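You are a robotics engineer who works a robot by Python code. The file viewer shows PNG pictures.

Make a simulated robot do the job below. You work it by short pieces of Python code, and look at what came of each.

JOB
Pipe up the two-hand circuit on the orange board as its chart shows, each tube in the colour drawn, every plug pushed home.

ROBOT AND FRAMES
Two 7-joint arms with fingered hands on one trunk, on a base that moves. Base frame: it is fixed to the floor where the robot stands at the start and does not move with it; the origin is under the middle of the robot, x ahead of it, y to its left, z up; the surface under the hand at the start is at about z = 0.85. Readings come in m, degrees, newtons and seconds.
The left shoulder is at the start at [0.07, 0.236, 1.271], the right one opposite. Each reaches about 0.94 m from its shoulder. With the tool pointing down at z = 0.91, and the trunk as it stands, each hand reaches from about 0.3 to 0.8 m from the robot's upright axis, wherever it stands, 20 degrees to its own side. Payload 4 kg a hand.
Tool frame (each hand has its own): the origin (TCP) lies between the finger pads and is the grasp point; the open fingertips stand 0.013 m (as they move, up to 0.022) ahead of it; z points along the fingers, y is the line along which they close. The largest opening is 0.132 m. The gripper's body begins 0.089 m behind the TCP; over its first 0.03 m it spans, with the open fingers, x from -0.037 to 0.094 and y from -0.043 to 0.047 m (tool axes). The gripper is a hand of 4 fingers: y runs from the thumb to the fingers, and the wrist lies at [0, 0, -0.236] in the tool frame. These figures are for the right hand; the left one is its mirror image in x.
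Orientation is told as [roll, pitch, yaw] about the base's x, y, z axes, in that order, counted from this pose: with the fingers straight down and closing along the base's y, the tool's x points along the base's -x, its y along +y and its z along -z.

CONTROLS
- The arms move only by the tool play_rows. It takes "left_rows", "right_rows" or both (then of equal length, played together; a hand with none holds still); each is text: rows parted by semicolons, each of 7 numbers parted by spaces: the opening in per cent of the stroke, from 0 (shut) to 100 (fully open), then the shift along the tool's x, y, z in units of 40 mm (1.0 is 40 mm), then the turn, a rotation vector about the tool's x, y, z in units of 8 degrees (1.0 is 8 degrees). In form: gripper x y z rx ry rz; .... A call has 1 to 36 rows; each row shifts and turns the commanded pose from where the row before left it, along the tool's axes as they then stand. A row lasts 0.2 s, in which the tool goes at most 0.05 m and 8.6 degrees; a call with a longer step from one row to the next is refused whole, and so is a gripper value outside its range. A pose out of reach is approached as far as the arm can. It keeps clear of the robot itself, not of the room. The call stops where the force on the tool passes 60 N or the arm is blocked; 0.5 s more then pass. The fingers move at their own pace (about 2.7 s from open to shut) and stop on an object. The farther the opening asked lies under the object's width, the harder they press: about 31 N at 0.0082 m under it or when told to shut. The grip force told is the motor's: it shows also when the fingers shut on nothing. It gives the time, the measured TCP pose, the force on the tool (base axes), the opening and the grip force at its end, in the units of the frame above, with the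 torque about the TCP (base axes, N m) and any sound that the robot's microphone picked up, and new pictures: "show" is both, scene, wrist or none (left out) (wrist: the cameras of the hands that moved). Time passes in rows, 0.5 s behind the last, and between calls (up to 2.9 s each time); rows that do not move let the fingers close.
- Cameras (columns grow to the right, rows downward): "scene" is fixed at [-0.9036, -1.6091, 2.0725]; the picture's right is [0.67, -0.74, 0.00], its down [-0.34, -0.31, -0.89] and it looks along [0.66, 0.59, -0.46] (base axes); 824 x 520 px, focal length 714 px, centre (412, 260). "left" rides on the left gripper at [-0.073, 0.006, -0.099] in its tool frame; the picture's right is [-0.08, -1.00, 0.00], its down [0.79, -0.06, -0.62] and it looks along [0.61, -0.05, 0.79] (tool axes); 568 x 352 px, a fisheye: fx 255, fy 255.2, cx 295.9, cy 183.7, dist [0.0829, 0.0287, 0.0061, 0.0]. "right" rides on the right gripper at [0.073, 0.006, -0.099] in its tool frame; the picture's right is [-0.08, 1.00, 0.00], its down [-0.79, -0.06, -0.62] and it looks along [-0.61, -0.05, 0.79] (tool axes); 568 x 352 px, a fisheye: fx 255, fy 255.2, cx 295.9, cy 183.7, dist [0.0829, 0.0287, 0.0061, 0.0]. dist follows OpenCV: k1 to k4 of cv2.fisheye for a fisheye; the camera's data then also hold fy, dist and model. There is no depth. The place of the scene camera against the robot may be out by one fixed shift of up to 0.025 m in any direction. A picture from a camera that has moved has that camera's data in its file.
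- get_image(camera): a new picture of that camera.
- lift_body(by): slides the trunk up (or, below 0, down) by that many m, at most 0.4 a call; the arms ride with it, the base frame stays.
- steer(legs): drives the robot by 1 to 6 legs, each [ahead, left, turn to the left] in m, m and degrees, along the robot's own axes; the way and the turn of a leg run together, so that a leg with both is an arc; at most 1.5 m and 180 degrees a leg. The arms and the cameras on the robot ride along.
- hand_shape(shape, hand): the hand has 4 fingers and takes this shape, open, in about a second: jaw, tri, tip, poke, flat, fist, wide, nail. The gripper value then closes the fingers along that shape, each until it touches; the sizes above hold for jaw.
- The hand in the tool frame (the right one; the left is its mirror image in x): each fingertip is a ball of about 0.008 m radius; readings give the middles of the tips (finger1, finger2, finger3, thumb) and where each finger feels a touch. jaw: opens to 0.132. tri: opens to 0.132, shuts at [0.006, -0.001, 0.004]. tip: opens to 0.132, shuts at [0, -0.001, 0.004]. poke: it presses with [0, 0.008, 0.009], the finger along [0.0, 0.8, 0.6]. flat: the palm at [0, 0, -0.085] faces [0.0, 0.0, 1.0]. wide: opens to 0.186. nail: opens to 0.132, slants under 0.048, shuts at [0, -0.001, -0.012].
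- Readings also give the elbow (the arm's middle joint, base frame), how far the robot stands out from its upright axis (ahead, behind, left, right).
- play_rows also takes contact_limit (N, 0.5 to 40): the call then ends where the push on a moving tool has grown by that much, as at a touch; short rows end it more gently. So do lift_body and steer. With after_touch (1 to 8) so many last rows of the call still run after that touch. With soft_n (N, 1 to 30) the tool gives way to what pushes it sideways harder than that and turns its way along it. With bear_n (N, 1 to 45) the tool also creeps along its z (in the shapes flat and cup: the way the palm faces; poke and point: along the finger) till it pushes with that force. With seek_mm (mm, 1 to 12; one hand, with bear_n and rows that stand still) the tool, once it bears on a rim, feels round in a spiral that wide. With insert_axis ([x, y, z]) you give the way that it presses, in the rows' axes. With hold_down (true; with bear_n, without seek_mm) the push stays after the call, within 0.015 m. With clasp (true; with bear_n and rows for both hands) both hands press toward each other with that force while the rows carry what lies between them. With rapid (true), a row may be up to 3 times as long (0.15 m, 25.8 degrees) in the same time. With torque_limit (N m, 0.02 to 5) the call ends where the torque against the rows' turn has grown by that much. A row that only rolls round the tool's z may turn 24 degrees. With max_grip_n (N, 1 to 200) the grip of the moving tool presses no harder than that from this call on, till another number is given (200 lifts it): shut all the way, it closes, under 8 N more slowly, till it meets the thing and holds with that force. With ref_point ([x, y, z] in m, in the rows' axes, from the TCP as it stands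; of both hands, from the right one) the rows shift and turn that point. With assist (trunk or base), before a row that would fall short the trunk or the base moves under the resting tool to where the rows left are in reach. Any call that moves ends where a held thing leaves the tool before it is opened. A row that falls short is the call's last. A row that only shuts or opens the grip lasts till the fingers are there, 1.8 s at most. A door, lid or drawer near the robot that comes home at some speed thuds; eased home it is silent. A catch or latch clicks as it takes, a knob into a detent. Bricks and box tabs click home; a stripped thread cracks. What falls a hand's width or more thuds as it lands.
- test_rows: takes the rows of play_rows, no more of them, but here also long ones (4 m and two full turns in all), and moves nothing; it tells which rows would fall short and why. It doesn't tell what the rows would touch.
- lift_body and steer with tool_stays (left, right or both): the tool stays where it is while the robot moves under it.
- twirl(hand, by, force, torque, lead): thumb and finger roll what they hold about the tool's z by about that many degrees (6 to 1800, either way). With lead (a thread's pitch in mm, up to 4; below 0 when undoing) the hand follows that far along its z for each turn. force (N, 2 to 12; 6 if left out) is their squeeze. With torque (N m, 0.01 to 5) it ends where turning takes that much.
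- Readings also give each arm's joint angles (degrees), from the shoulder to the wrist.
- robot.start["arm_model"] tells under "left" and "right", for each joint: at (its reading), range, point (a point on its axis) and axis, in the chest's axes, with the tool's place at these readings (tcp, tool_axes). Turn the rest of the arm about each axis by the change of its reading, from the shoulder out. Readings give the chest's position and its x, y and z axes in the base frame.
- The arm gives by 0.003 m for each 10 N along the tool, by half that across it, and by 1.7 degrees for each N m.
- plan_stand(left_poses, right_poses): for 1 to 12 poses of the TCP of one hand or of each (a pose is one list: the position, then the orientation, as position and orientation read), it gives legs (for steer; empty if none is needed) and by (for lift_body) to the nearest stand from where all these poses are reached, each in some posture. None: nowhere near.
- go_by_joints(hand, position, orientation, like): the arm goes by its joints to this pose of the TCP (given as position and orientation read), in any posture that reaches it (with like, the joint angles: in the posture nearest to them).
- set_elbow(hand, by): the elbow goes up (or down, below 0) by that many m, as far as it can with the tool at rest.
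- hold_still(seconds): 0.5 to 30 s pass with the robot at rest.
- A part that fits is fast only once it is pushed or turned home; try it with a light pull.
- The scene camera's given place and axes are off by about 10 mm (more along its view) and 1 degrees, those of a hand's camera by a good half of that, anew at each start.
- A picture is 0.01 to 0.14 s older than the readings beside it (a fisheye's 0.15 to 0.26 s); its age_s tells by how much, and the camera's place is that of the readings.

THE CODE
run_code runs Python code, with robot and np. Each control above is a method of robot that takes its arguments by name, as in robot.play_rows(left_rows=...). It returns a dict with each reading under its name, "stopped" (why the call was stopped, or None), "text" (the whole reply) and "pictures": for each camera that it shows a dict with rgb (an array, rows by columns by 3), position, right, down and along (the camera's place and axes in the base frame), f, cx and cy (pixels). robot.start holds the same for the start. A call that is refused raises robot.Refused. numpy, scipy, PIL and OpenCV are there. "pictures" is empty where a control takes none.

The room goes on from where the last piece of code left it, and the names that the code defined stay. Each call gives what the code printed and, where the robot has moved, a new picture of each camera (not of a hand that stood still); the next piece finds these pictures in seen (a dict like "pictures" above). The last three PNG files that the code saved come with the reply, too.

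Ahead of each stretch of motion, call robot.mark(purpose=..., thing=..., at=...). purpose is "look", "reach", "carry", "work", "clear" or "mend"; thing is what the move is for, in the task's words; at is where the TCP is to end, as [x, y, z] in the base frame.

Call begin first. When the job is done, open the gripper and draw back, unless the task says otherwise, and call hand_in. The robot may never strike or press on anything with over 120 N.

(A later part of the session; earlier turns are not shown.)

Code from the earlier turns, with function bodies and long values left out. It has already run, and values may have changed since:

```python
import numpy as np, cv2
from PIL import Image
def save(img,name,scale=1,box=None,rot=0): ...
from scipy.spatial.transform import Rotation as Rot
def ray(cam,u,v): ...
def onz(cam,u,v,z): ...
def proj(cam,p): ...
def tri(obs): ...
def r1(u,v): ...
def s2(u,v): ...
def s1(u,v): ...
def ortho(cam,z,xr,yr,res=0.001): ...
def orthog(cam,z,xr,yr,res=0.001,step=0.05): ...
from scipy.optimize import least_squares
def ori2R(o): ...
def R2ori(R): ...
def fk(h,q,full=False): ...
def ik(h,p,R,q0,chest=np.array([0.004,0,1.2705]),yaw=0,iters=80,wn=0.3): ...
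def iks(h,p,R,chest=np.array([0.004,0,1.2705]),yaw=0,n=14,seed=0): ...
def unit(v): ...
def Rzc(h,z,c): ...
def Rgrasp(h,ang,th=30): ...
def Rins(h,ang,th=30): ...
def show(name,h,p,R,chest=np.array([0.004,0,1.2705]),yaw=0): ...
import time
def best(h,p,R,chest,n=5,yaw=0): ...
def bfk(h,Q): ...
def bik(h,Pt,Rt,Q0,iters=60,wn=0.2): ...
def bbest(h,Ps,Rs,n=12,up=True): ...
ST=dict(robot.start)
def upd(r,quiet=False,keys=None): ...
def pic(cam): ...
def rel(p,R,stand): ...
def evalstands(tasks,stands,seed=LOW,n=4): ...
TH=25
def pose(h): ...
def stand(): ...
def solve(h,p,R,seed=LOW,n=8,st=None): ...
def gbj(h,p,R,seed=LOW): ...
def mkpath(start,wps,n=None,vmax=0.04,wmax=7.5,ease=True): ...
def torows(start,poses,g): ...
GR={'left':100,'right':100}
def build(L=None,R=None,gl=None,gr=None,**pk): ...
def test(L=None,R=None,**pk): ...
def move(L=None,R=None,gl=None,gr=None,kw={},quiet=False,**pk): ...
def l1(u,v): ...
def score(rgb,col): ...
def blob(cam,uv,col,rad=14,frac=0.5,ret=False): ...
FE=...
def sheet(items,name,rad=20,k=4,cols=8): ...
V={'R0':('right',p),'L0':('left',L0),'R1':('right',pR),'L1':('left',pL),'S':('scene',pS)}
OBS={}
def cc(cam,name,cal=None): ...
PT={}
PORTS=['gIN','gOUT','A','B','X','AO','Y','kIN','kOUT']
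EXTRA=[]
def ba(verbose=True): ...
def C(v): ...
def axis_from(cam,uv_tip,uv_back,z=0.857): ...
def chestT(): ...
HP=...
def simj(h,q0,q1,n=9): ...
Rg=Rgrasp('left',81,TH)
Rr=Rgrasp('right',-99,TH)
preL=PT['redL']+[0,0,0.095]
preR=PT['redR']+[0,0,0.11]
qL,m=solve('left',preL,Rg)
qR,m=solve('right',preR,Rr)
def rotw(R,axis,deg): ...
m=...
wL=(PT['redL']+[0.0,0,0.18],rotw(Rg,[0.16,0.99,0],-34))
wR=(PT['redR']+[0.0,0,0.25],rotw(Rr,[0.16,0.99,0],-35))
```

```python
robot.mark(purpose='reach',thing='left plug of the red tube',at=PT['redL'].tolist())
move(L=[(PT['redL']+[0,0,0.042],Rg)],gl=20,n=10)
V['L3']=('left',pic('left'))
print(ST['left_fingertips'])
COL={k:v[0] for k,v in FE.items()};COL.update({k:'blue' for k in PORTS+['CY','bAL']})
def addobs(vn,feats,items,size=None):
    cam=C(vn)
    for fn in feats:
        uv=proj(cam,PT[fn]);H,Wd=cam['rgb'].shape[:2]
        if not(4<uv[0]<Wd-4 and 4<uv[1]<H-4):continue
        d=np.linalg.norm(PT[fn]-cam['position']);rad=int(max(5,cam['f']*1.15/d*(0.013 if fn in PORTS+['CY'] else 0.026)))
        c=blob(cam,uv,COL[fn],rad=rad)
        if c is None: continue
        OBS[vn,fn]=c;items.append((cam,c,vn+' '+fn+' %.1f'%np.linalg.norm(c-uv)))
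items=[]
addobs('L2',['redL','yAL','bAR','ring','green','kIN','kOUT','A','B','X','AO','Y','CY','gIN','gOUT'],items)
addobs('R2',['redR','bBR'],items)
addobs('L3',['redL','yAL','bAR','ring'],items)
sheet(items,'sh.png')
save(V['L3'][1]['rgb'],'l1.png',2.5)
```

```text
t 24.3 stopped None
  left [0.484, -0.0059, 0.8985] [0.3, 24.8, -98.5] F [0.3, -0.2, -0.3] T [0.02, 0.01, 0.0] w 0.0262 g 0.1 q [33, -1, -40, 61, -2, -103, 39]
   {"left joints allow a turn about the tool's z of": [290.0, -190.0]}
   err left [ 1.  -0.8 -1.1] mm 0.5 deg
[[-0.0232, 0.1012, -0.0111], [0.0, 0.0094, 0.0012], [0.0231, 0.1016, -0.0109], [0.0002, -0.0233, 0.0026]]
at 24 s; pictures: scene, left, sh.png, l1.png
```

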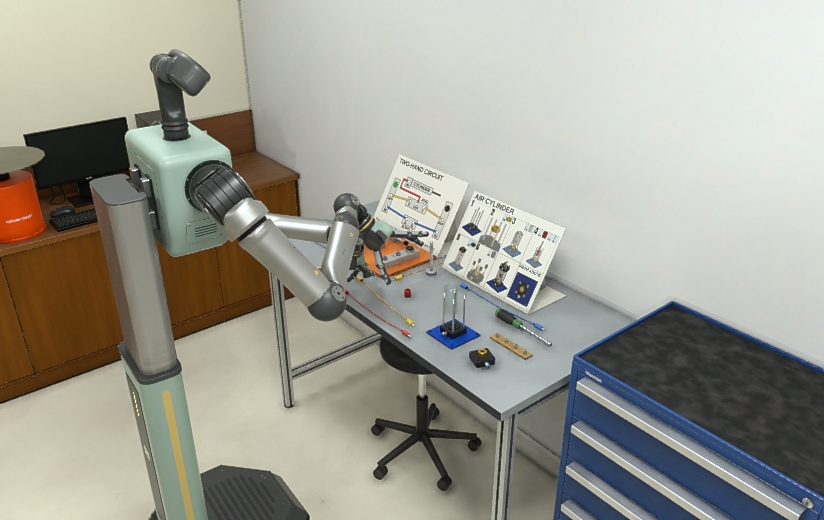

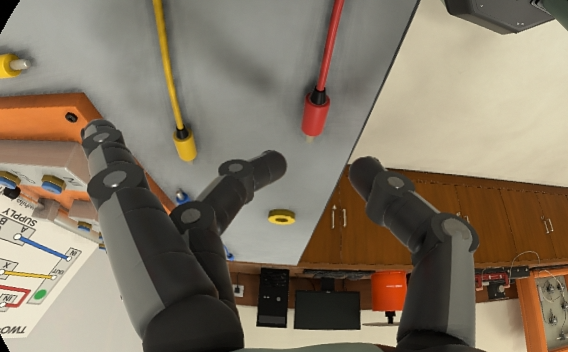

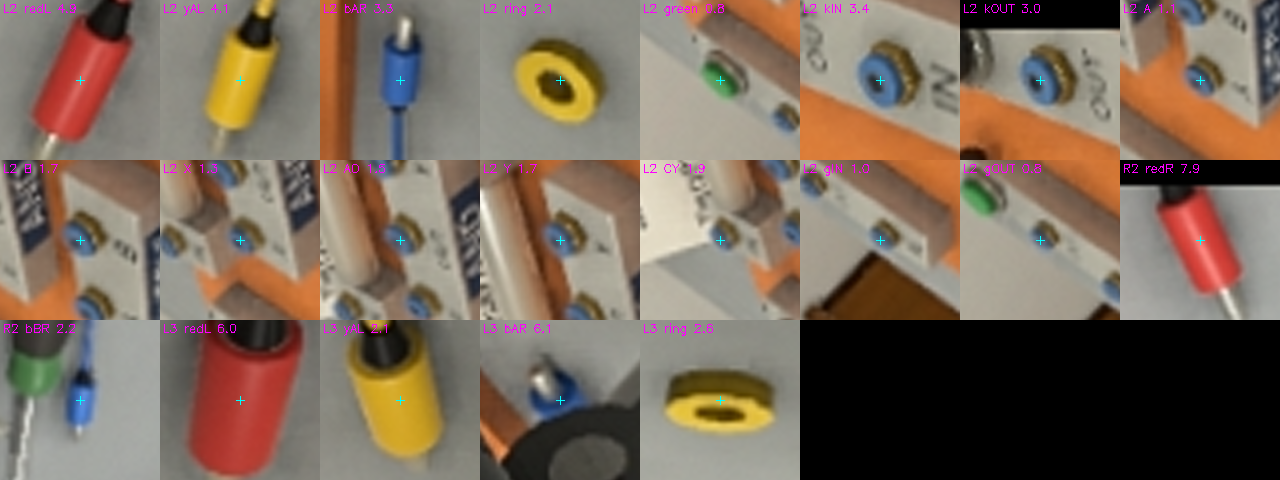

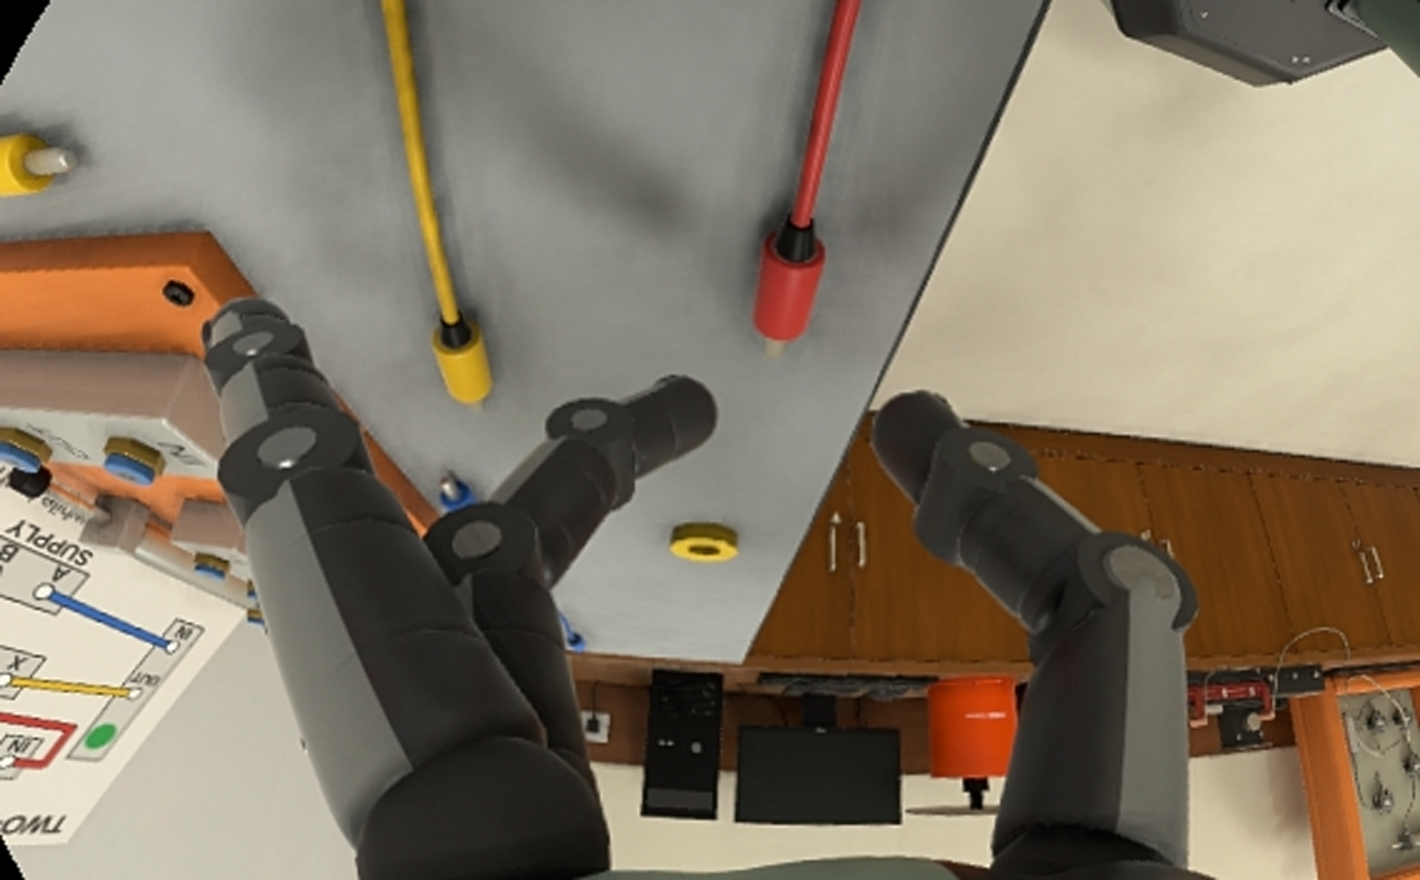

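```python
r=robot.get_image(camera='left');print(r.keys());print(r['text'][:1500])
r=upd(robot.hold_still(seconds=0.5),keys=['left']);print(ST['left_fingertips'])
V['L3']=('left',pic('left'))
OBS.pop(('L3','bAR'));OBS.pop(('L3','ring'));ba()
def tips(h,st=None):
    st=st or ST;p=np.array(st[h+'_position']);R=ori2R(st[h+'_orientation']);return np.array(st[h+'_fingertips'])@R.T+p
def overlay(cam,name,pts=[],circ=[],lines=[],k=4,box=None,rot=0):
    box=box or (0,0,cam['rgb'].shape[1],cam['rgb'].shape[0])
    im=cv2.resize(cam['rgb'][box[1]:box[3],box[0]:box[2]],None,fx=k,fy=k,interpolation=cv2.INTER_CUBIC)
    T=lambda X:((proj(cam,X)-box[:2]+.5)*k-.5)
    for X in pts: cv2.drawMarker(im,tuple(T(X).round().astype(int).tolist()),(0,255,255),cv2.MARKER_CROSS,10,1)
    for X,rad in circ:
        d=unit(X-cam['position']);a=unit(np.cross(d,[0.3,0.5,0.8]));b=np.cross(d,a);t=np.linspace(0,2*np.pi,60)[:,None]
        cv2.polylines(im,[T(X+rad*(a*np.cos(t)+b*np.sin(t))).round().astype(np.int32)],True,(0,255,0),1,cv2.LINE_AA)
    for Ln in lines: cv2.polylines(im,[T(np.array(Ln)).round().astype(np.int32)],False,(0,255,255),1,cv2.LINE_AA)
    if rot: im=np.ascontiguousarray(np.rot90(im,rot))
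    Image.fromarray(im).save(name)
overlay(C('L3'),'o.png',[PT['redL']],[(t,0.008) for t in tips('left')],box=(60,60,420,230))
```

```text
dict_keys(['stopped', 'text', 'taken', 'pictures'])
taken
t 24.8 stopped None
  left [0.4841, -0.0059, 0.8984] [0.4, 24.7, -98.6] F [0.1, -0.4, -0.1] T [0.02, 0.01, 0.0] w 0.0252 g 0.1 q [33, -1, -40, 61, -2, -103, 39]
   {'left_mean force': [-0.31, 0.05, -0.05], 'right_mean force': [0.07, 0.13, -0.42]}
[[-0.0232, 0.1012, -0.0111], [-0.0001, 0.0197, 0.0047], [0.0231, 0.1016, -0.0109], [-0.0002, -0.0227, 0.0027]]
left [-4.9  1.3 -5.1] [-0.14 -0.08 -0.7 ] sd [0.6 0.7 0.7] [0.09 0.1  0.09]
right [ 3.2  3.7 -5.2] [-1.09  0.63 -0.23] sd [1.  0.9 0.7] [0.11 0.09 0.08]
scene [ -1.   11.8 -15.7] [ 0.15 -0.76 -0.06] sd [7.4 7.7 7.5] [0.18 0.17 0.15]
zflat,zport [0.8584 0.8985] [0.0009 0.0013] rms 0.34457545615520346
big [(('L0', 'redL'), [-2.7, 1.3])]
{'A': [0.7199, 0.2302, 0.8984], 'AO': [0.8005, 0.1934, 0.8985], 'B': [0.7121, 0.1813, 0.8985], 'CY': [0.8883, 0.2836, 0.9037], 'X': [0.8091, 0.2425, 0.8985], 'Y': [0.7927, 0.144, 0.8985], 'bAR': [0.6341, 0.1373, 0.8586], 'bBL': [0.7812, -0.2861, 0.8585], 'bBR': [0.7361, -0.6186, 0.8585], 'gIN': [0.7568, 0.3939, 0.8985], 'gOUT': [0.8168, 0.385, 0.8985], 'green': [0.8653, 0.3704, 0.9027], 'kIN': [0.6981, 0.017, 0.8984], 'kOUT': [0.7582, 0.0079, 0.8983], 'rcyl': [0.6107, -0.1783, 0.8626], 'redL': [0.4823, -0.0039, 0.8581], 'redR': [0.4293, -0.3381, 0.8586], 'ring': [0.5259, 0.1827, 0.8546], 'sFL': [0.7211, 0.4538, 0.862], 'sFR': [0.6461, -0.0263, 0.8642], 'yAL': [0.5785, 0.0232, 0.8584], 'yAR': [0.4855, -0.3015, 0.8585], 'yBn': [0.6775, -0.0733, 0.8584]}
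at 25 s; pictures: scene, o.png
```

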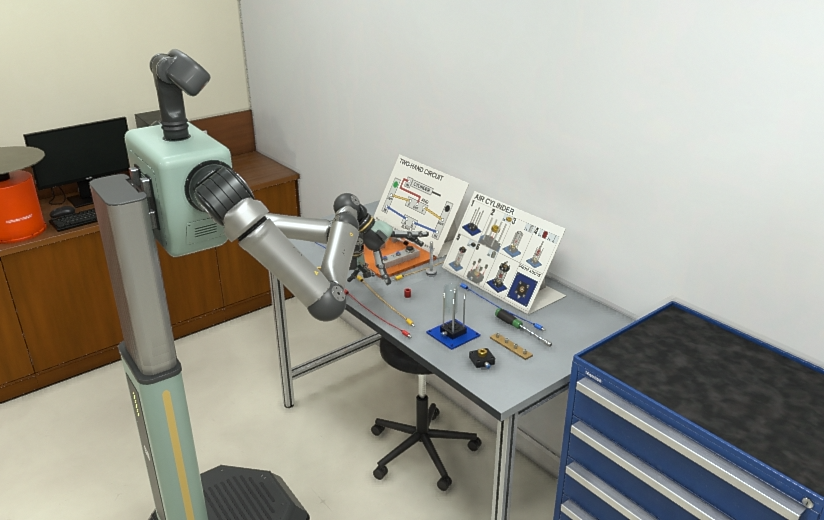

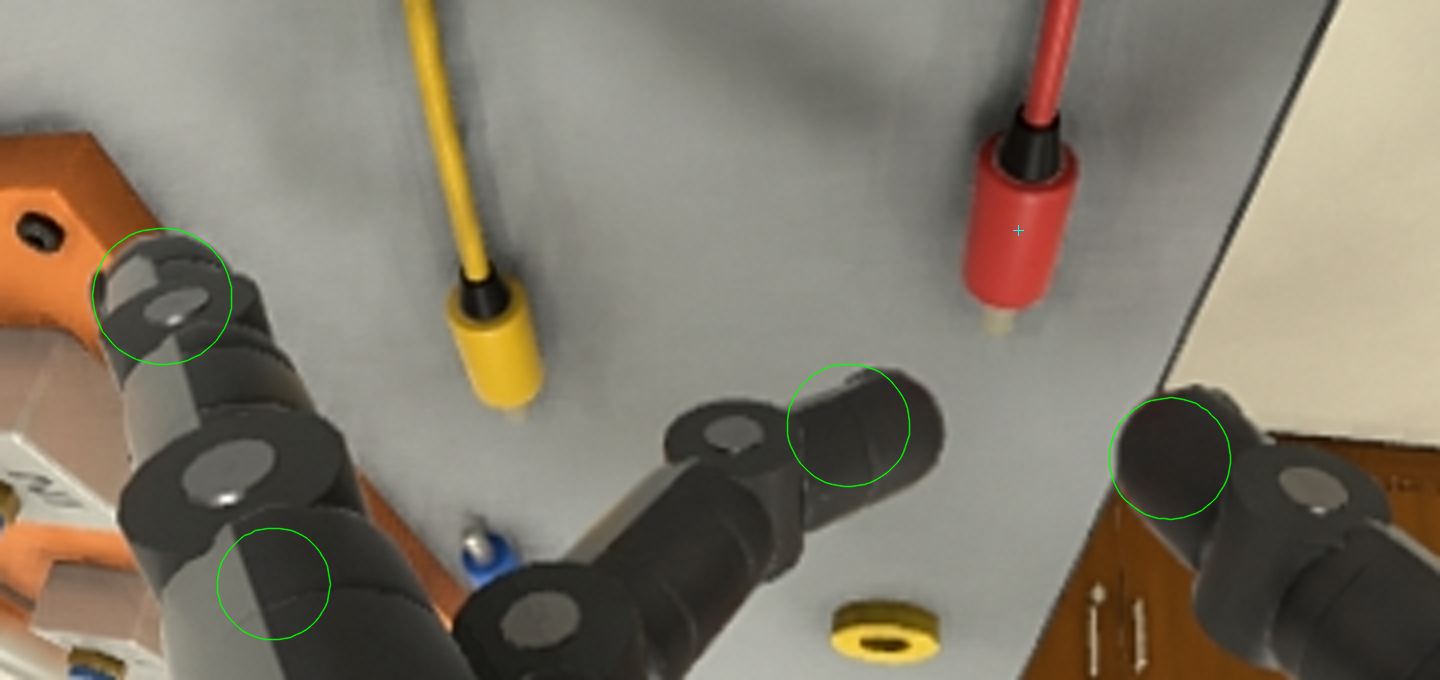

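```python
V['L3']=('left',pic('left'))
overlay(C('L3'),'o.png',[PT['redL']],[(t,0.008) for t in tips('left')],box=(200,60,420,230),k=6)
```

```text
at 25 s; pictures: o.png
```

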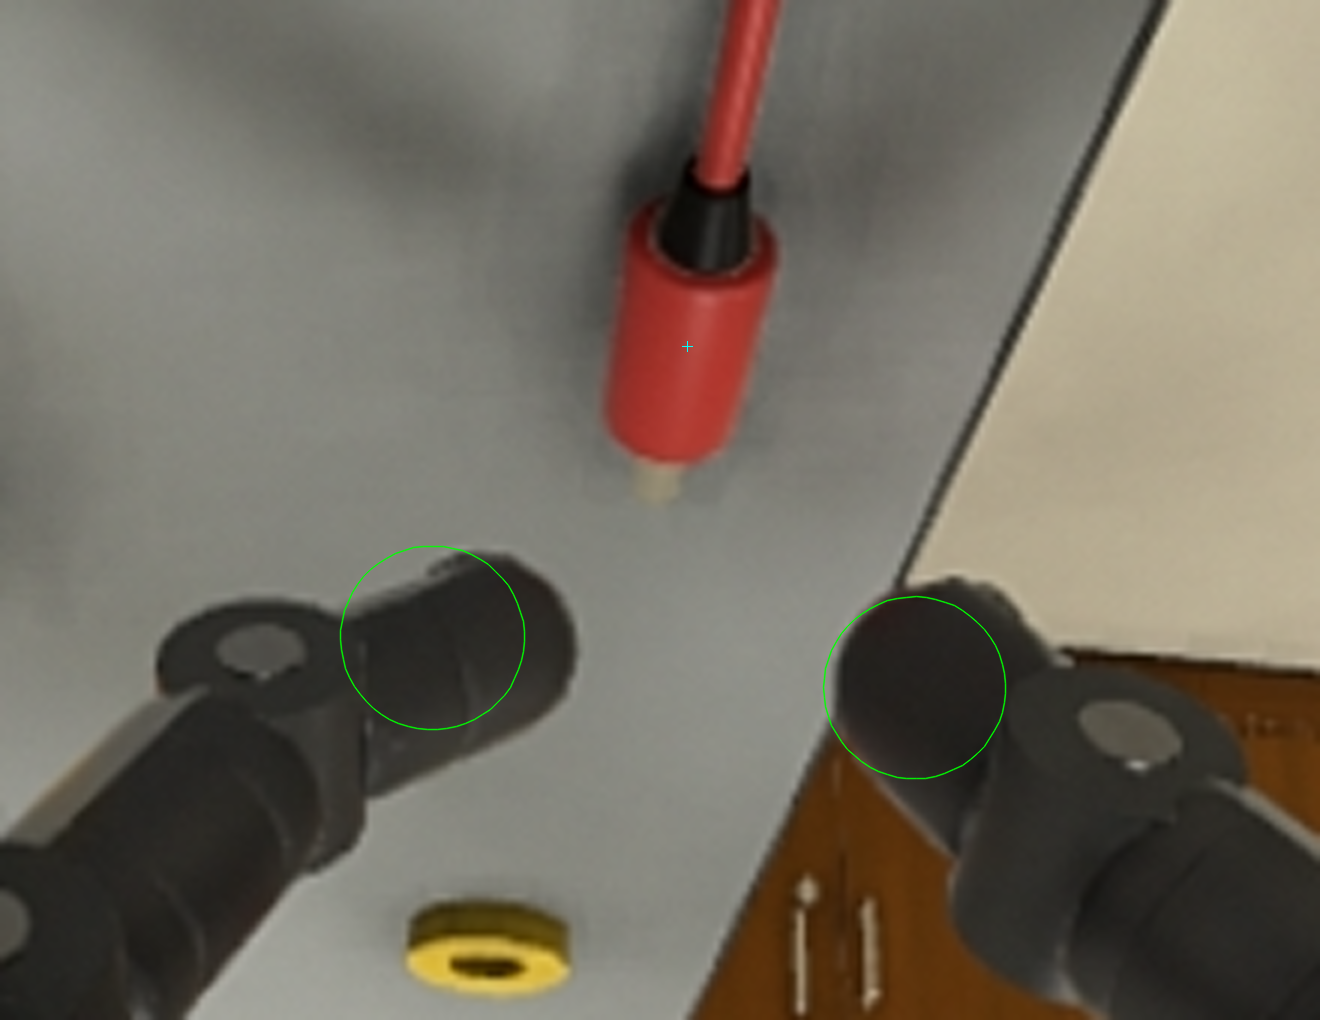

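```python
ims=[]
for i in range(3):
    r=upd(robot.hold_still(seconds=0.5),quiet=True);print(ST['t'],ST['left_width'],ST['left_fingertips'])
    V['L3']=('left',pic('left'));print(V['L3'][1]['age_s'])
    overlay(C('L3'),'o%d.png'%i,[PT['redL']],[(t,0.008) for t in tips('left')],box=(200,120,420,220),k=4)
```

```text
25.3 0.0257 [[-0.0232, 0.1012, -0.0111], [-0.0011, 0.0212, 0.0047], [0.0231, 0.1016, -0.0109], [-0.0002, -0.0227, 0.0027]]
0.231
25.8 0.0256 [[-0.0232, 0.1012, -0.0111], [-0.0011, 0.0212, 0.0047], [0.0231, 0.1016, -0.0109], [-0.0002, -0.0227, 0.0027]]
0.242
26.3 0.0256 [[-0.0232, 0.1012, -0.0111], [-0.0011, 0.0212, 0.0047], [0.0231, 0.1016, -0.0109], [-0.0002, -0.0227, 0.0027]]
0.253
at 26 s; pictures: scene, o0.png, o1.png, o2.png
```

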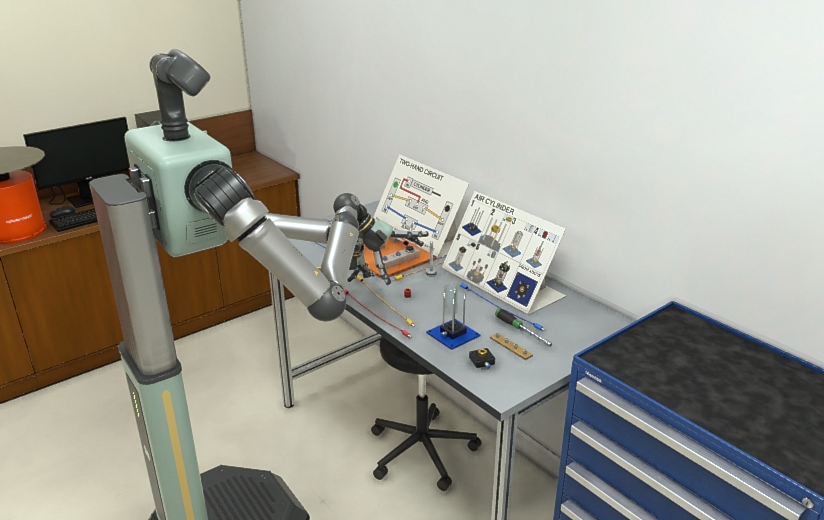

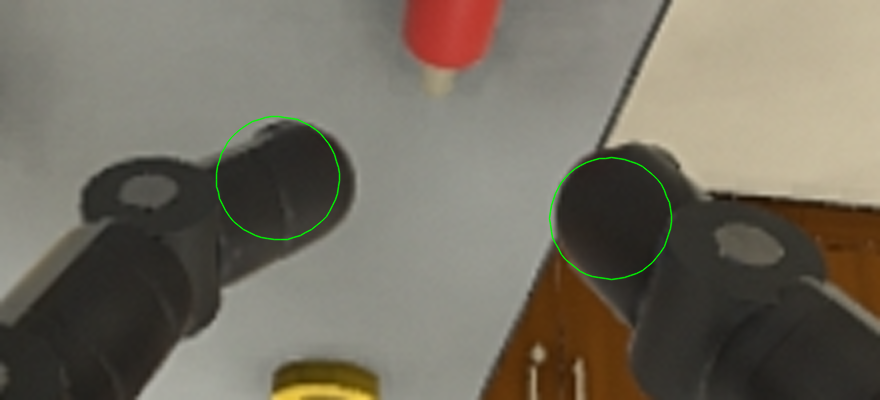

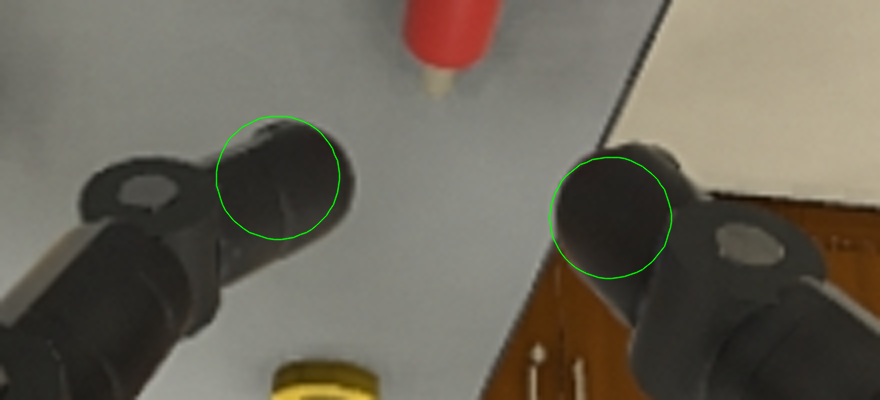

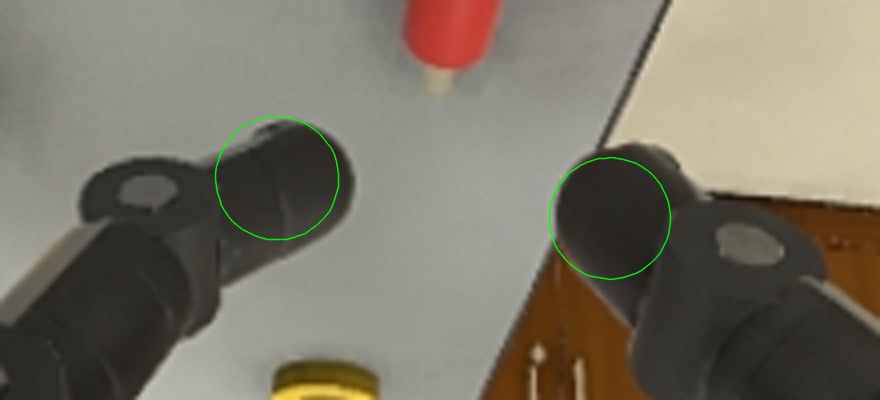

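```python
from scipy.spatial import ConvexHull
from scipy.ndimage import map_coordinates
FT=[]
def addtip(vn,X,uv): FT.append((vn,np.array(X),np.array(uv,float)))
tp=tips('left');addtip('L3',tp[1],(273,164.8));addtip('L3',tp[3],(353.8,172.5))
EXTRA[:]=[lambda cal,X,x: np.concatenate([(proj(cc(V[v][1],V[v][0],cal),P_)-uv)/1.0 for v,P_,uv in FT])]
OBS.pop(('L0','redL'),None);OBS.pop(('L3','redL'));OBS.pop(('L3','yAL'))
def circ3(c,a,r,n=48):
    e=unit(np.cross(a,[0.31,0.52,0.79]));f=np.cross(a,e);t=np.linspace(0,2*np.pi,n,endpoint=False)[:,None]
    return c+r*(e*np.cos(t)+f*np.sin(t))
def cylhull(cam,c,a,r,L):
    uv=proj(cam,np.r_[circ3(c+a*L/2,a,r),circ3(c-a*L/2,a,r)]);return ConvexHull(uv)
def hulldist(H,pts): return (pts@H.equations[:,:2].T+H.equations[:,2]).max(1)
def contour(cam,c,col,dark=70):
    uv=proj(cam,c);d=np.linalg.norm(c-cam['position']);rad=int(max(6,cam['f']*1.15/d*0.024))
    ce,ct=blob(cam,uv,col,rad=rad,ret=True)
    ct=ct[::3];n=ct-ce;n/=np.linalg.norm(n,axis=1,keepdims=True)
    g=cam['rgb'].astype(float).max(-1);o=ct+2.0*n
    val=map_coordinates(g,[o[:,1],o[:,0]],order=1,mode='nearest')
    Hh,Wd=g.shape
    ok=(val>dark)&(ct[:,0]>1)&(ct[:,1]>1)&(ct[:,0]<Wd-2)&(ct[:,1]<Hh-2)
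    return ct[ok]
def sph(az,el): return np.array([np.cos(az)*np.cos(el),np.sin(az)*np.cos(el),np.sin(el)])
ba()
vs=['L1','L2','L3','R0'];cts={v:contour(C(v),PT['redL'],'red') for v in vs}
def res(x): return np.concatenate([hulldist(cylhull(C(v),x[:3],sph(x[3],x[4]),x[5],x[6]),cts[v])-x[7] for v in vs])
s=least_squares(res,np.r_[PT['redL'],np.radians(81),0,0.0065,0.027,0],loss='cauchy',f_scale=0.5,x_scale=[.001]*3+[.03,.03,.001,.001,.3])
print(s.x[:3],np.degrees(s.x[3:5]),s.x[5:],np.median(np.abs(s.fun)))
def cyl_lines(c,a,r=0.0065,L=0.027,tip=0.014):
    f=lambda X:np.r_[X,X[:1]]
    return [f(circ3(c+a*L/2,a,r)),f(circ3(c-a*L/2,a,r)),f(circ3(c+a*(L/2+tip),a,0.0025))]
overlay(C('L3'),'o.png',[s.x[:3]],[(t,0.008) for t in tips('left')],cyl_lines(s.x[:3],sph(*s.x[3:5]),*s.x[5:7]),box=(240,70,380,200),k=7)
overlay(C('L2'),'o2.png',[s.x[:3]],[],cyl_lines(s.x[:3],sph(*s.x[3:5]),*s.x[5:7]),box=(380,0,460,80),k=8)
```

```text
left [-7.   2.1 -7.8] [-0.14  0.08 -0.52] sd [0.5 0.5 0.9] [0.09 0.1  0.1 ]
right [ 1.8  3.2 -4.9] [-1.13  0.75 -0.14] sd [1.  0.9 0.7] [0.11 0.09 0.08]
scene [ -3.4  12.2 -11.2] [ 0.18 -0.71 -0.04] sd [7.3 7.7 8.7] [0.18 0.17 0.15]
zflat,zport [0.8599 0.899 ] [0.0015 0.0017] rms 0.19088891552634318
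big []
{'A': [0.7209, 0.2306, 0.899], 'AO': [0.8017, 0.1932, 0.899], 'B': [0.7129, 0.1813, 0.8991], 'CY': [0.8926, 0.286, 0.9028], 'X': [0.8104, 0.2427, 0.8991], 'Y': [0.7935, 0.1435, 0.8991], 'bAR': [0.6337, 0.1364, 0.8601], 'bBL': [0.7796, -0.2862, 0.8599], 'bBR': [0.7348, -0.6174, 0.8599], 'gIN': [0.7579, 0.3951, 0.8991], 'gOUT': [0.818, 0.3861, 0.8991], 'green': [0.8681, 0.373, 0.9024], 'kIN': [0.6987, 0.0159, 0.899], 'kOUT': [0.7584, 0.0067, 0.899], 'rcyl': [0.609, -0.179, 0.8648], 'redL': [0.4812, -0.0049, 0.8598], 'redR': [0.4291, -0.3376, 0.86], 'ring': [0.5257, 0.1826, 0.8554], 'sFL': [0.7234, 0.458, 0.862], 'sFR': [0.645, -0.0275, 0.8658], 'yAL': [0.5777, 0.0221, 0.8598], 'yAR': [0.4849, -0.3015, 0.86], 'yBn': [0.6763, -0.0743, 0.8599]}
[ 0.483  -0.0032  0.8519] [80.665   9.6511] [ 0.0078  0.0294 -0.8799] 0.38557932508356396
at 26 s; pictures: o.png, o2.png
```

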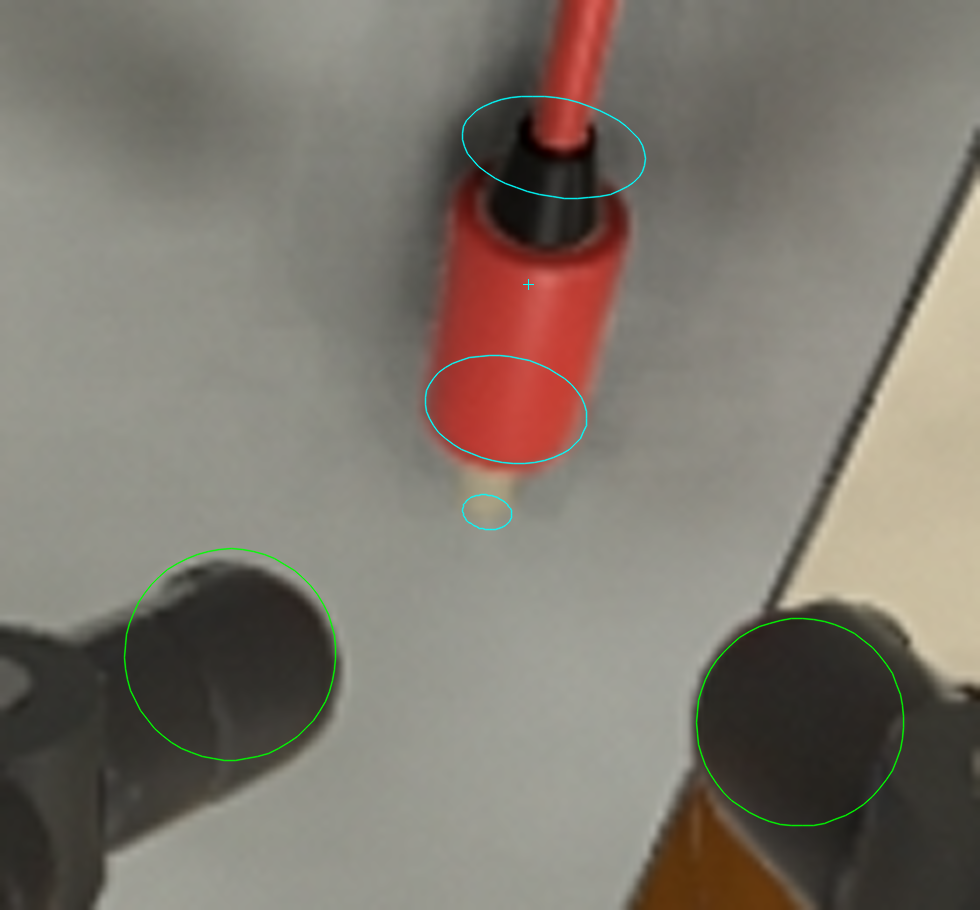

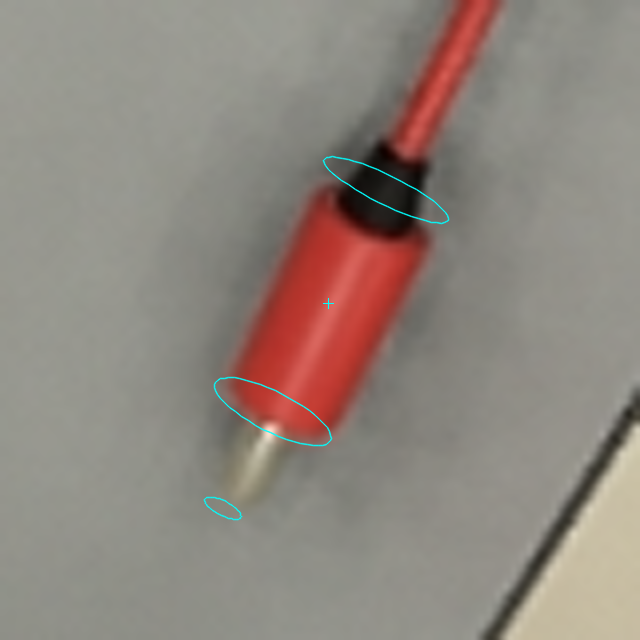

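```python
DIM=dict(r=0.0065,L=0.024,c0=0.0045,c1=0.003,cl=0.007,tip=0.012)
def hull2(cam,X): return ConvexHull(proj(cam,X))
def prep(cam,c,col,pad=0.026):
    uv=proj(cam,c);d=np.linalg.norm(c-cam['position']);rad=int(max(7,cam['f']*1.15/d*pad))
    Hh,Wd=cam['rgb'].shape[:2];u,v=int(round(uv[0])),int(round(uv[1]))
    u0,u1,v0,v1=max(0,u-rad),min(Wd,u+rad+1),max(0,v-rad),min(Hh,v+rad+1)
    rgb=cam['rgb'][v0:v1,u0:u1];sc=score(rgb,col)
    fg=np.percentile(sc,97);lo=sc[sc<0.3*fg];bg=np.median(lo) if len(lo) else 0
    m=np.clip((sc-bg-0.15*(fg-bg))/(0.5*(fg-bg)),0,1)
    yy,xx=np.mgrid[v0:v1,u0:u1]
    dark=(rgb.max(-1)<85)&(m<0.5)
    return dict(cam=cam,m=m.ravel(),pts=np.c_[xx.ravel(),yy.ravel()].astype(float),dark=dark,shape=m.shape,rgb=rgb)
def render(pp,c,a,D,w=0.6):
    cam=pp['cam'];b=c-a*D['L']/2
    db=hulldist(hull2(cam,np.r_[circ3(c+a*D['L']/2,a,D['r'],24),circ3(b,a,D['r'],24)]),pp['pts'])
    m=1/(1+np.exp(np.clip(db/w*2,-30,30)))
    if (cam['position']-b)@a<0:
        dc=hulldist(hull2(cam,np.r_[circ3(b,a,D['c0'],16),circ3(b-a*D['cl'],a,D['c1'],16)]),pp['pts'])
        m=m/(1+np.exp(np.clip(-dc/w*2,-30,30)))
    return m,db
def weights(pp,c,a,D,occl):
    cam=pp['cam'];b=c-a*D['L']/2;m,db=render(pp,c,a,D);W=(db<5).astype(float)
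    dt=hulldist(hull2(cam,np.r_[circ3(b-a*D['cl']*0.8,a,0.0032,12),circ3(b-a*0.04,a,0.005,12)]),pp['pts']);W[dt<0.7]=0
    dp=hulldist(hull2(cam,np.r_[circ3(c+a*D['L']/2,a,0.0028,12),circ3(c+a*0.026,a,0.0028,12)]),pp['pts'])
    if (cam['position']-c-a*D['L']/2)@a>0: W[dp<0.7]=0
    if occl:
        dc=hulldist(hull2(cam,np.r_[circ3(b,a,D['c0'],16),circ3(b-a*D['cl'],a,D['c1'],16)]),pp['pts'])
        dk=pp['dark']&(dc>1.5).reshape(pp['shape'])
        W[cv2.dilate(dk.astype(np.uint8),np.ones((3,3))).ravel()>0]=0
    return W
def fitplug(cams,c,a,col,prior=None,dims=False,occl=False,sig=0.3):
    c=np.array(c,float);a=unit(a);D=dict(DIM);pps=[prep(cam,c,col) for cam in cams]
    for it,w in enumerate((2.0,0.9,0.6)):
        Ws=[weights(pp,c,a,D,occl) for pp in pps];e1=unit(np.cross(a,[0.31,0.52,0.79]));e2=np.cross(a,e1)
        def un(x):
            D2=dict(D)
            if dims: D2.update(r=D['r']+x[5]/1e3,L=D['L']+x[6]/1e3,c0=D['c0']+x[7]/1e3)
            return c+x[:3]/1e3,unit(a+e1*x[3]/30+e2*x[4]/30),D2
        def res(x):
            c2,a2,D2=un(x);o=[(render(pp,c2,a2,D2,w)[0]-pp['m'])[W>0]/sig for pp,W in zip(pps,Ws)]
            if prior:o.append(np.atleast_1d(prior(c2,a2)))
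            return np.concatenate(o)
        s=least_squares(res,np.zeros(8 if dims else 5)+1e-2,diff_step=None,jac=lambda x:np.column_stack([(res(x+0.03*e)-res(x-0.03*e))/0.06 for e in np.eye(len(x))]),max_nfev=12,loss='soft_l1',f_scale=1.5)
        c,a,D=un(s.x)
    sd=np.sqrt(np.diag(np.linalg.pinv(s.jac.T@s.jac)))
    return c,a,D,sd
def cyl_lines(c,a,D=DIM):
    f=lambda X:np.r_[X,X[:1]]
    return [f(circ3(c+a*D['L']/2,a,D['r'])),f(circ3(c-a*D['L']/2,a,D['r'])),f(circ3(c+a*(D['L']/2+D['tip']),a,0.0025)),f(circ3(c-a*(D['L']/2+D['cl']),a,D['c1']))]
t0=time.time()
c,a,D,sd=fitplug([C(v) for v in vs],PT['redL'],sph(np.radians(81),0),'red',dims=True)
print(c,a,D,sd,time.time()-t0)
overlay(C('L3'),'o.png',[c],[(t,0.008) for t in tips('left')],cyl_lines(c,a,D),box=(240,70,380,200),k=6)
overlay(C('L2'),'o2.png',[c],[],cyl_lines(c,a,D),box=(380,0,460,80),k=8)
```

```text
[ 0.483  -0.0034  0.853 ] [0.1666 0.9719 0.1664] {'r': np.float64(0.0074708743039574475), 'L': np.float64(0.02830582253576944), 'c0': np.float64(0.011193234493840262), 'c1': 0.003, 'cl': 0.007, 'tip': 0.012} [0.0332 0.1078 0.1464 0.1585 0.3946 0.031  0.199  0.3712] 4.8152971267700195
at 26 s; pictures: o.png, o2.png
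```

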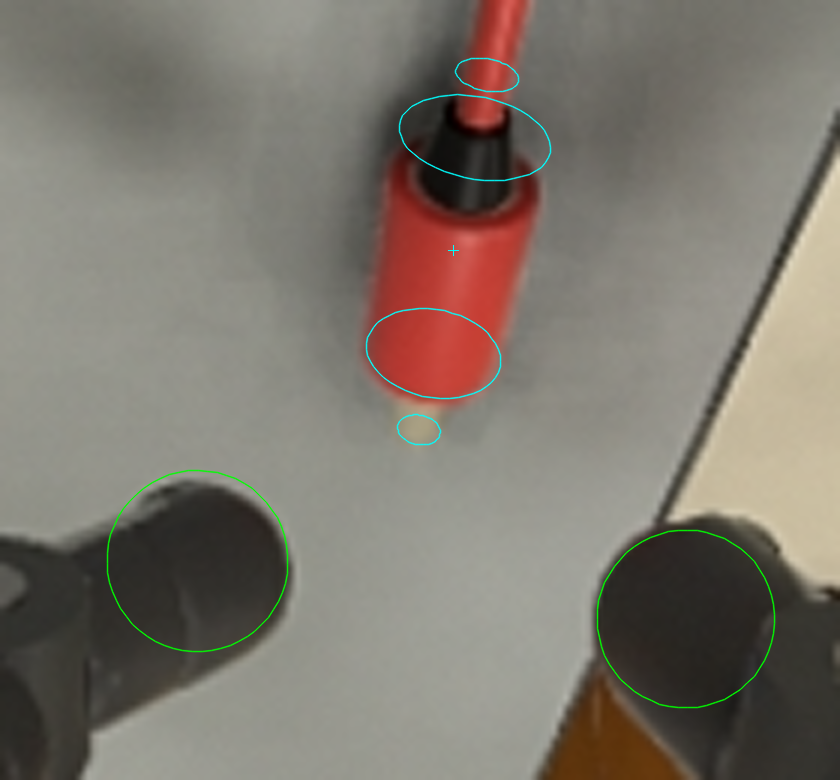

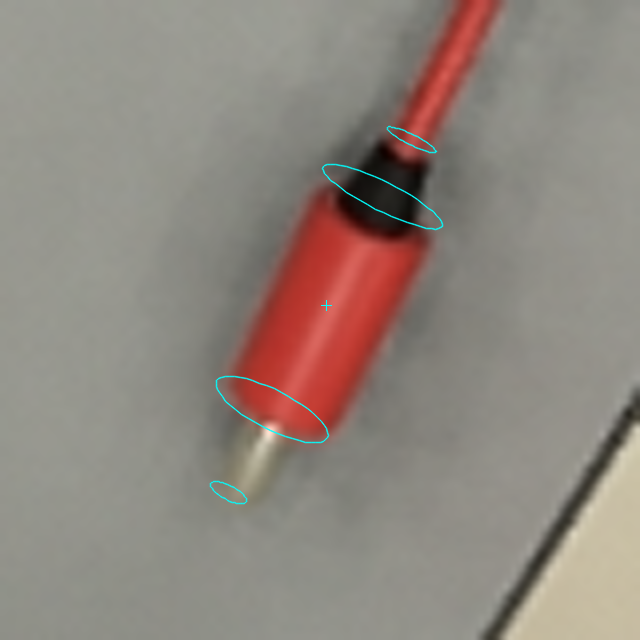

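```python
ZF=0.858
def flat(z): return lambda c,a:[(c[2]-z)/0.00005,a[2]/0.002]
import inspect
def fitplug(cams,c,a,col,prior=None,dims=False,occl=False,sig=0.3):
    c=np.array(c,float);a=unit(a);D=dict(DIM);pps=[prep(cam,c,col) for cam in cams]
    for it,w in enumerate((2.0,0.9,0.6)):
        Ws=[weights(pp,c,a,D,occl) for pp in pps];e1=unit(np.cross(a,[0.31,0.52,0.79]));e2=np.cross(a,e1)
        sub=[dict(pp,pts=pp['pts'][W>0],m=pp['m'][W>0]) for pp,W in zip(pps,Ws)]
        def un(x):
            D2=dict(D)
            if dims: D2.update(r=D['r']+x[5]/1e3,L=D['L']+x[6]/1e3)
            return c+x[:3]/1e3,unit(a+e1*x[3]/30+e2*x[4]/30),D2
        def res(x):
            c2,a2,D2=un(x);o=[(render(pp,c2,a2,D2,w)[0]-pp['m'])/sig for pp in sub]
            if prior:o.append(np.atleast_1d(prior(c2,a2)))
            return np.concatenate(o)
        x=np.zeros(7 if dims else 5)
        for k in range(5):
            r=res(x);J=np.column_stack([(res(x+0.03*e)-r)/0.03 for e in np.eye(len(x))])
            dx=-np.linalg.solve(J.T@J+0.05*np.eye(len(x)),J.T@r);dx*=min(1,2/np.abs(dx).max());x+=dx
        c,a,D=un(x)
    sd=np.sqrt(np.diag(np.linalg.pinv(J.T@J)))
    return c,a,D,sd
for v,fn,ang in (('L1','redL',81),('L2','redL',81),('L3','redL',81),('L2','yAL',70),('L3','yAL',70),('R0','redR',-99),('R2','redR',-99)):
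    c,a,D,sd=fitplug([C(v)],PT[fn],sph(np.radians(ang),0),COL[fn],prior=flat(ZF),dims=True)
    print(v,fn,c,np.degrees(np.arctan2(a[1],a[0])).round(1),round(D['r'],5),round(D['L'],5),sd.round(2),proj(C(v),c)-OBS.get((v,fn),0))
    if (v,fn)==('L3','redL'):overlay(C('L3'),'o.png',[c],[],cyl_lines(c,a,D),box=(270,70,360,160),k=8)
    if (v,fn)==('L2','redL'):overlay(C('L2'),'o2.png',[c],[],cyl_lines(c,a,D),box=(380,0,460,80),k=8)
```

```text
L1 redL [ 0.481  -0.0049  0.858 ] 81.0 0.00709 0.02723 [0.08 0.1  0.05 0.26 0.09 0.07 0.2 ] [-0.2716 -0.1686]
L2 redL [ 0.4817 -0.0054  0.858 ] 81.0 0.00702 0.02653 [0.05 0.08 0.05 0.15 0.07 0.05 0.16] [ 0.4967 -1.1004]
L3 redL [ 0.4837 -0.0056  0.858 ] 81.0 0.00708 0.02591 [0.03 0.08 0.05 0.08 0.06 0.03 0.14] [313.9619 114.7795]
L2 yAL [0.5786 0.0217 0.858 ] 74.2 0.00728 0.02699 [0.08 0.11 0.05 0.21 0.07 0.06 0.24] [ 0.3336 -1.1911]
L3 yAL [0.5825 0.0219 0.858 ] 74.1 0.00718 0.02702 [0.08 0.12 0.05 0.13 0.06 0.04 0.25] [184.0462 144.7389]
R0 redR [ 0.4291 -0.3374  0.858 ] -99.1 0.00702 0.02732 [0.1  0.14 0.05 0.34 0.11 0.1  0.28] [ 0.7622 -0.0371]
R2 redR [ 0.4298 -0.3375  0.858 ] -99.6 0.00702 0.02659 [0.06 0.1  0.05 0.21 0.08 0.06 0.2 ] [-0.3817 -0.8893]
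at 26 s; pictures: o2.png, o.png
```

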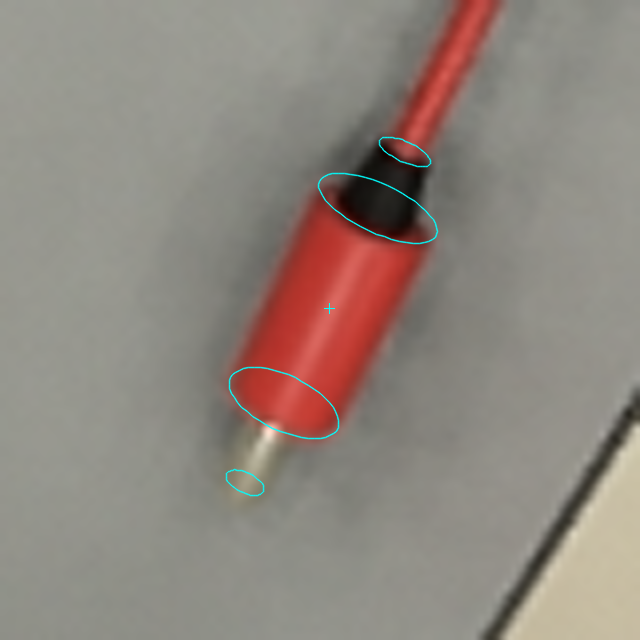

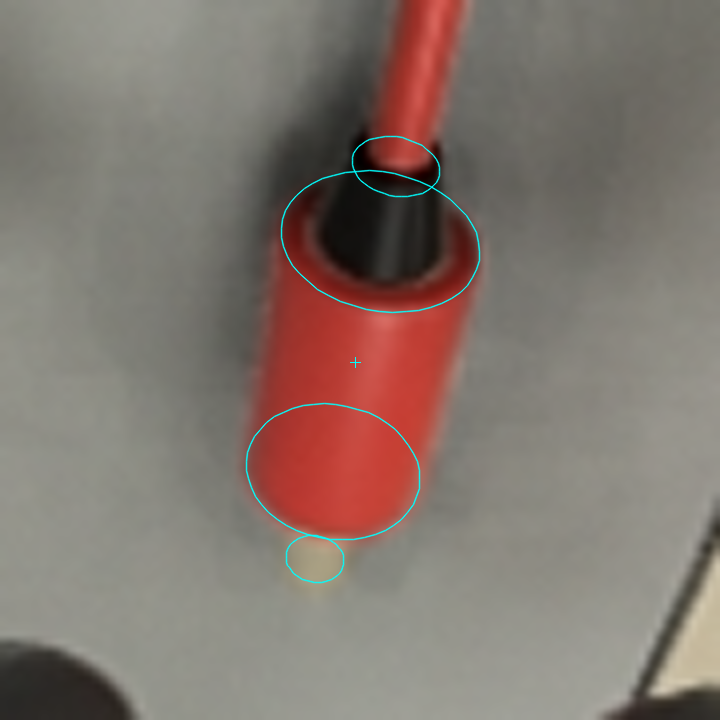

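```python
DIM.update(r=0.007,L=0.0262,tip=0.015,cl=0.008)
def cyl_lines(c,a,D=None):
    D=D or DIM;f=lambda X:np.r_[X,X[:1]]
    return [f(circ3(c+a*D['L']/2,a,D['r'])),f(circ3(c-a*D['L']/2,a,D['r'])),f(circ3(c+a*(D['L']/2+D['tip']),a,0.0025)),f(circ3(c-a*(D['L']/2+D['cl']),a,D['c1']))]
def playposes(h,poses,g=None,quiet=False,**kw):
    g=GR[h] if g is None else g
    r=robot.play_rows(**{h+'_rows':torows(pose(h),poses,g)},**kw)
    GR[h]=g[-1] if hasattr(g,'__len__') else g
    upd(r,quiet,keys=[h]);return r
MID=np.array([0,-0.001,0.0037])
c,a,D,sd=fitplug([C('L3')],PT['redL'],sph(np.radians(81),0),'red',prior=flat(0.8575));print(c,a)
Rg=Rgrasp('left',np.degrees(np.arctan2(a[1],a[0])),TH)
tgt=c-0.0015*a;tgt[2]=0.858;tcp=tgt-Rg@MID;print(tcp)
robot.mark(purpose='reach',thing='left plug of the red tube',at=tcp.tolist())
p0,R0_=pose('left')
poses=[(tcp+[0,0,dz],Rg) for dz in (0.022,0.010,0.005,0.003,0.0015,0,-0.0012,-0.0022)]
r=playposes('left',poses,contact_limit=3)
print(r['text'])
print(tips('left'))
V['L4']=('left',pic('left'))
overlay(C('L4'),'o.png',[c],[(t,0.008) for t in tips('left')],cyl_lines(c,a),box=(220,90,400,220),k=6)
```

```text
[ 0.4837 -0.005   0.8575] [0.1579 0.9875 0.0015]
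[ 0.4842 -0.0082  0.8614]
t 28.9 stopped stopped in row 7 (left hand): the force on the tool changed by as much as was asked; the commanded pose now lies on the row's line, as far along as the tool got
  left [0.4831, -0.0088, 0.8659] [-0.2, 25.2, -99.3] F [0.2, 0.2, 0.0] T [0.01, 0.04, 0.02] w 0.0257 g 0.3 q [34, -3, -41, 53, -2, -97, 39]
   {'left_touch': [None, None, None, [-0.005, -0.0254, 0.015]], "left joints allow a turn about the tool's z of": [280.0, -130.0], 'stopped in row 7 (left hand)': "the force on the tool changed by as much as was asked; the commanded pose now lies on the row's line, as far along as the tool got"}
t: 28.9
left_position: [0.4831, -0.0088, 0.8659]
left_orientation: [-0.2, 25.2, -99.3]
left_force: [0.2, 0.2, 0.0]
left_wrist_torque: [0.01, 0.04, 0.02]
left_width: 0.0257
left_finger_force: 0.3
left_shape: tip
left_fingertips: [[-0.0232, 0.1012, -0.0111], [-0.0011, 0.0212, 0.0047], [0.0231, 0.1016, -0.0109], [-0.0003, -0.0214, 0.0032]]
left_touch: [-, -, -, [-0.005, -0.0254, 0.015]]
left_joint angles: [33.7, -3.1, -41.3, 52.8, -1.5, -97.0, 39.2]
left_elbow: [0.2185, 0.143, 1.1614]
right_position: [0.4282, -0.335, 1.1073]
right_orientation: [37.9, -20.4, -114.0]
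right_force: [0.1, -0.3, 0.8]
right_wrist_torque: [0.0, 0.0, -0.03]
right_width: 0.132
right_finger_force: 0.1
right_shape: tip
right_fingertips: [[0.023, 0.0999, -0.0102], [0.0004, 0.0746, 0.0043], [-0.0227, 0.1002, -0.0093], [0.0003, -0.0754, 0.0038]]
right_joint angles: [27.9, 30.5, -42.8, 115.7, -1.1, -105.0, 44.7]
right_elbow: [0.0447, -0.4226, 1.1761]
left joints allow a turn about the tool's z of: [280.0, -130.0]
trunk travel left (down, up): [-0.918, 0.022]
robot x, y, heading: [-0.0993, 0.0116, -12.6]
stands out: [0.688, 0.288, 0.301, 0.475]
chest position: [-0.095, 0.0089, 1.4394]
chest axes: [[0.9768, -0.2142, -0.0034], [0.2142, 0.9768, 0.0008], [0.0032, -0.0015, 1.0]]
stopped in row 7 (left hand): the force on the tool changed by as much as was asked; the commanded pose now lies on the row's line, as far along as the tool got
[[ 0.5789 -0.0504  0.8657]
 [ 0.5042 -0.0112  0.8611]
 [ 0.5861 -0.009   0.8853]
 [ 0.4621 -0.0043  0.8629]]
at 29 s; pictures: scene, left, o.png
```

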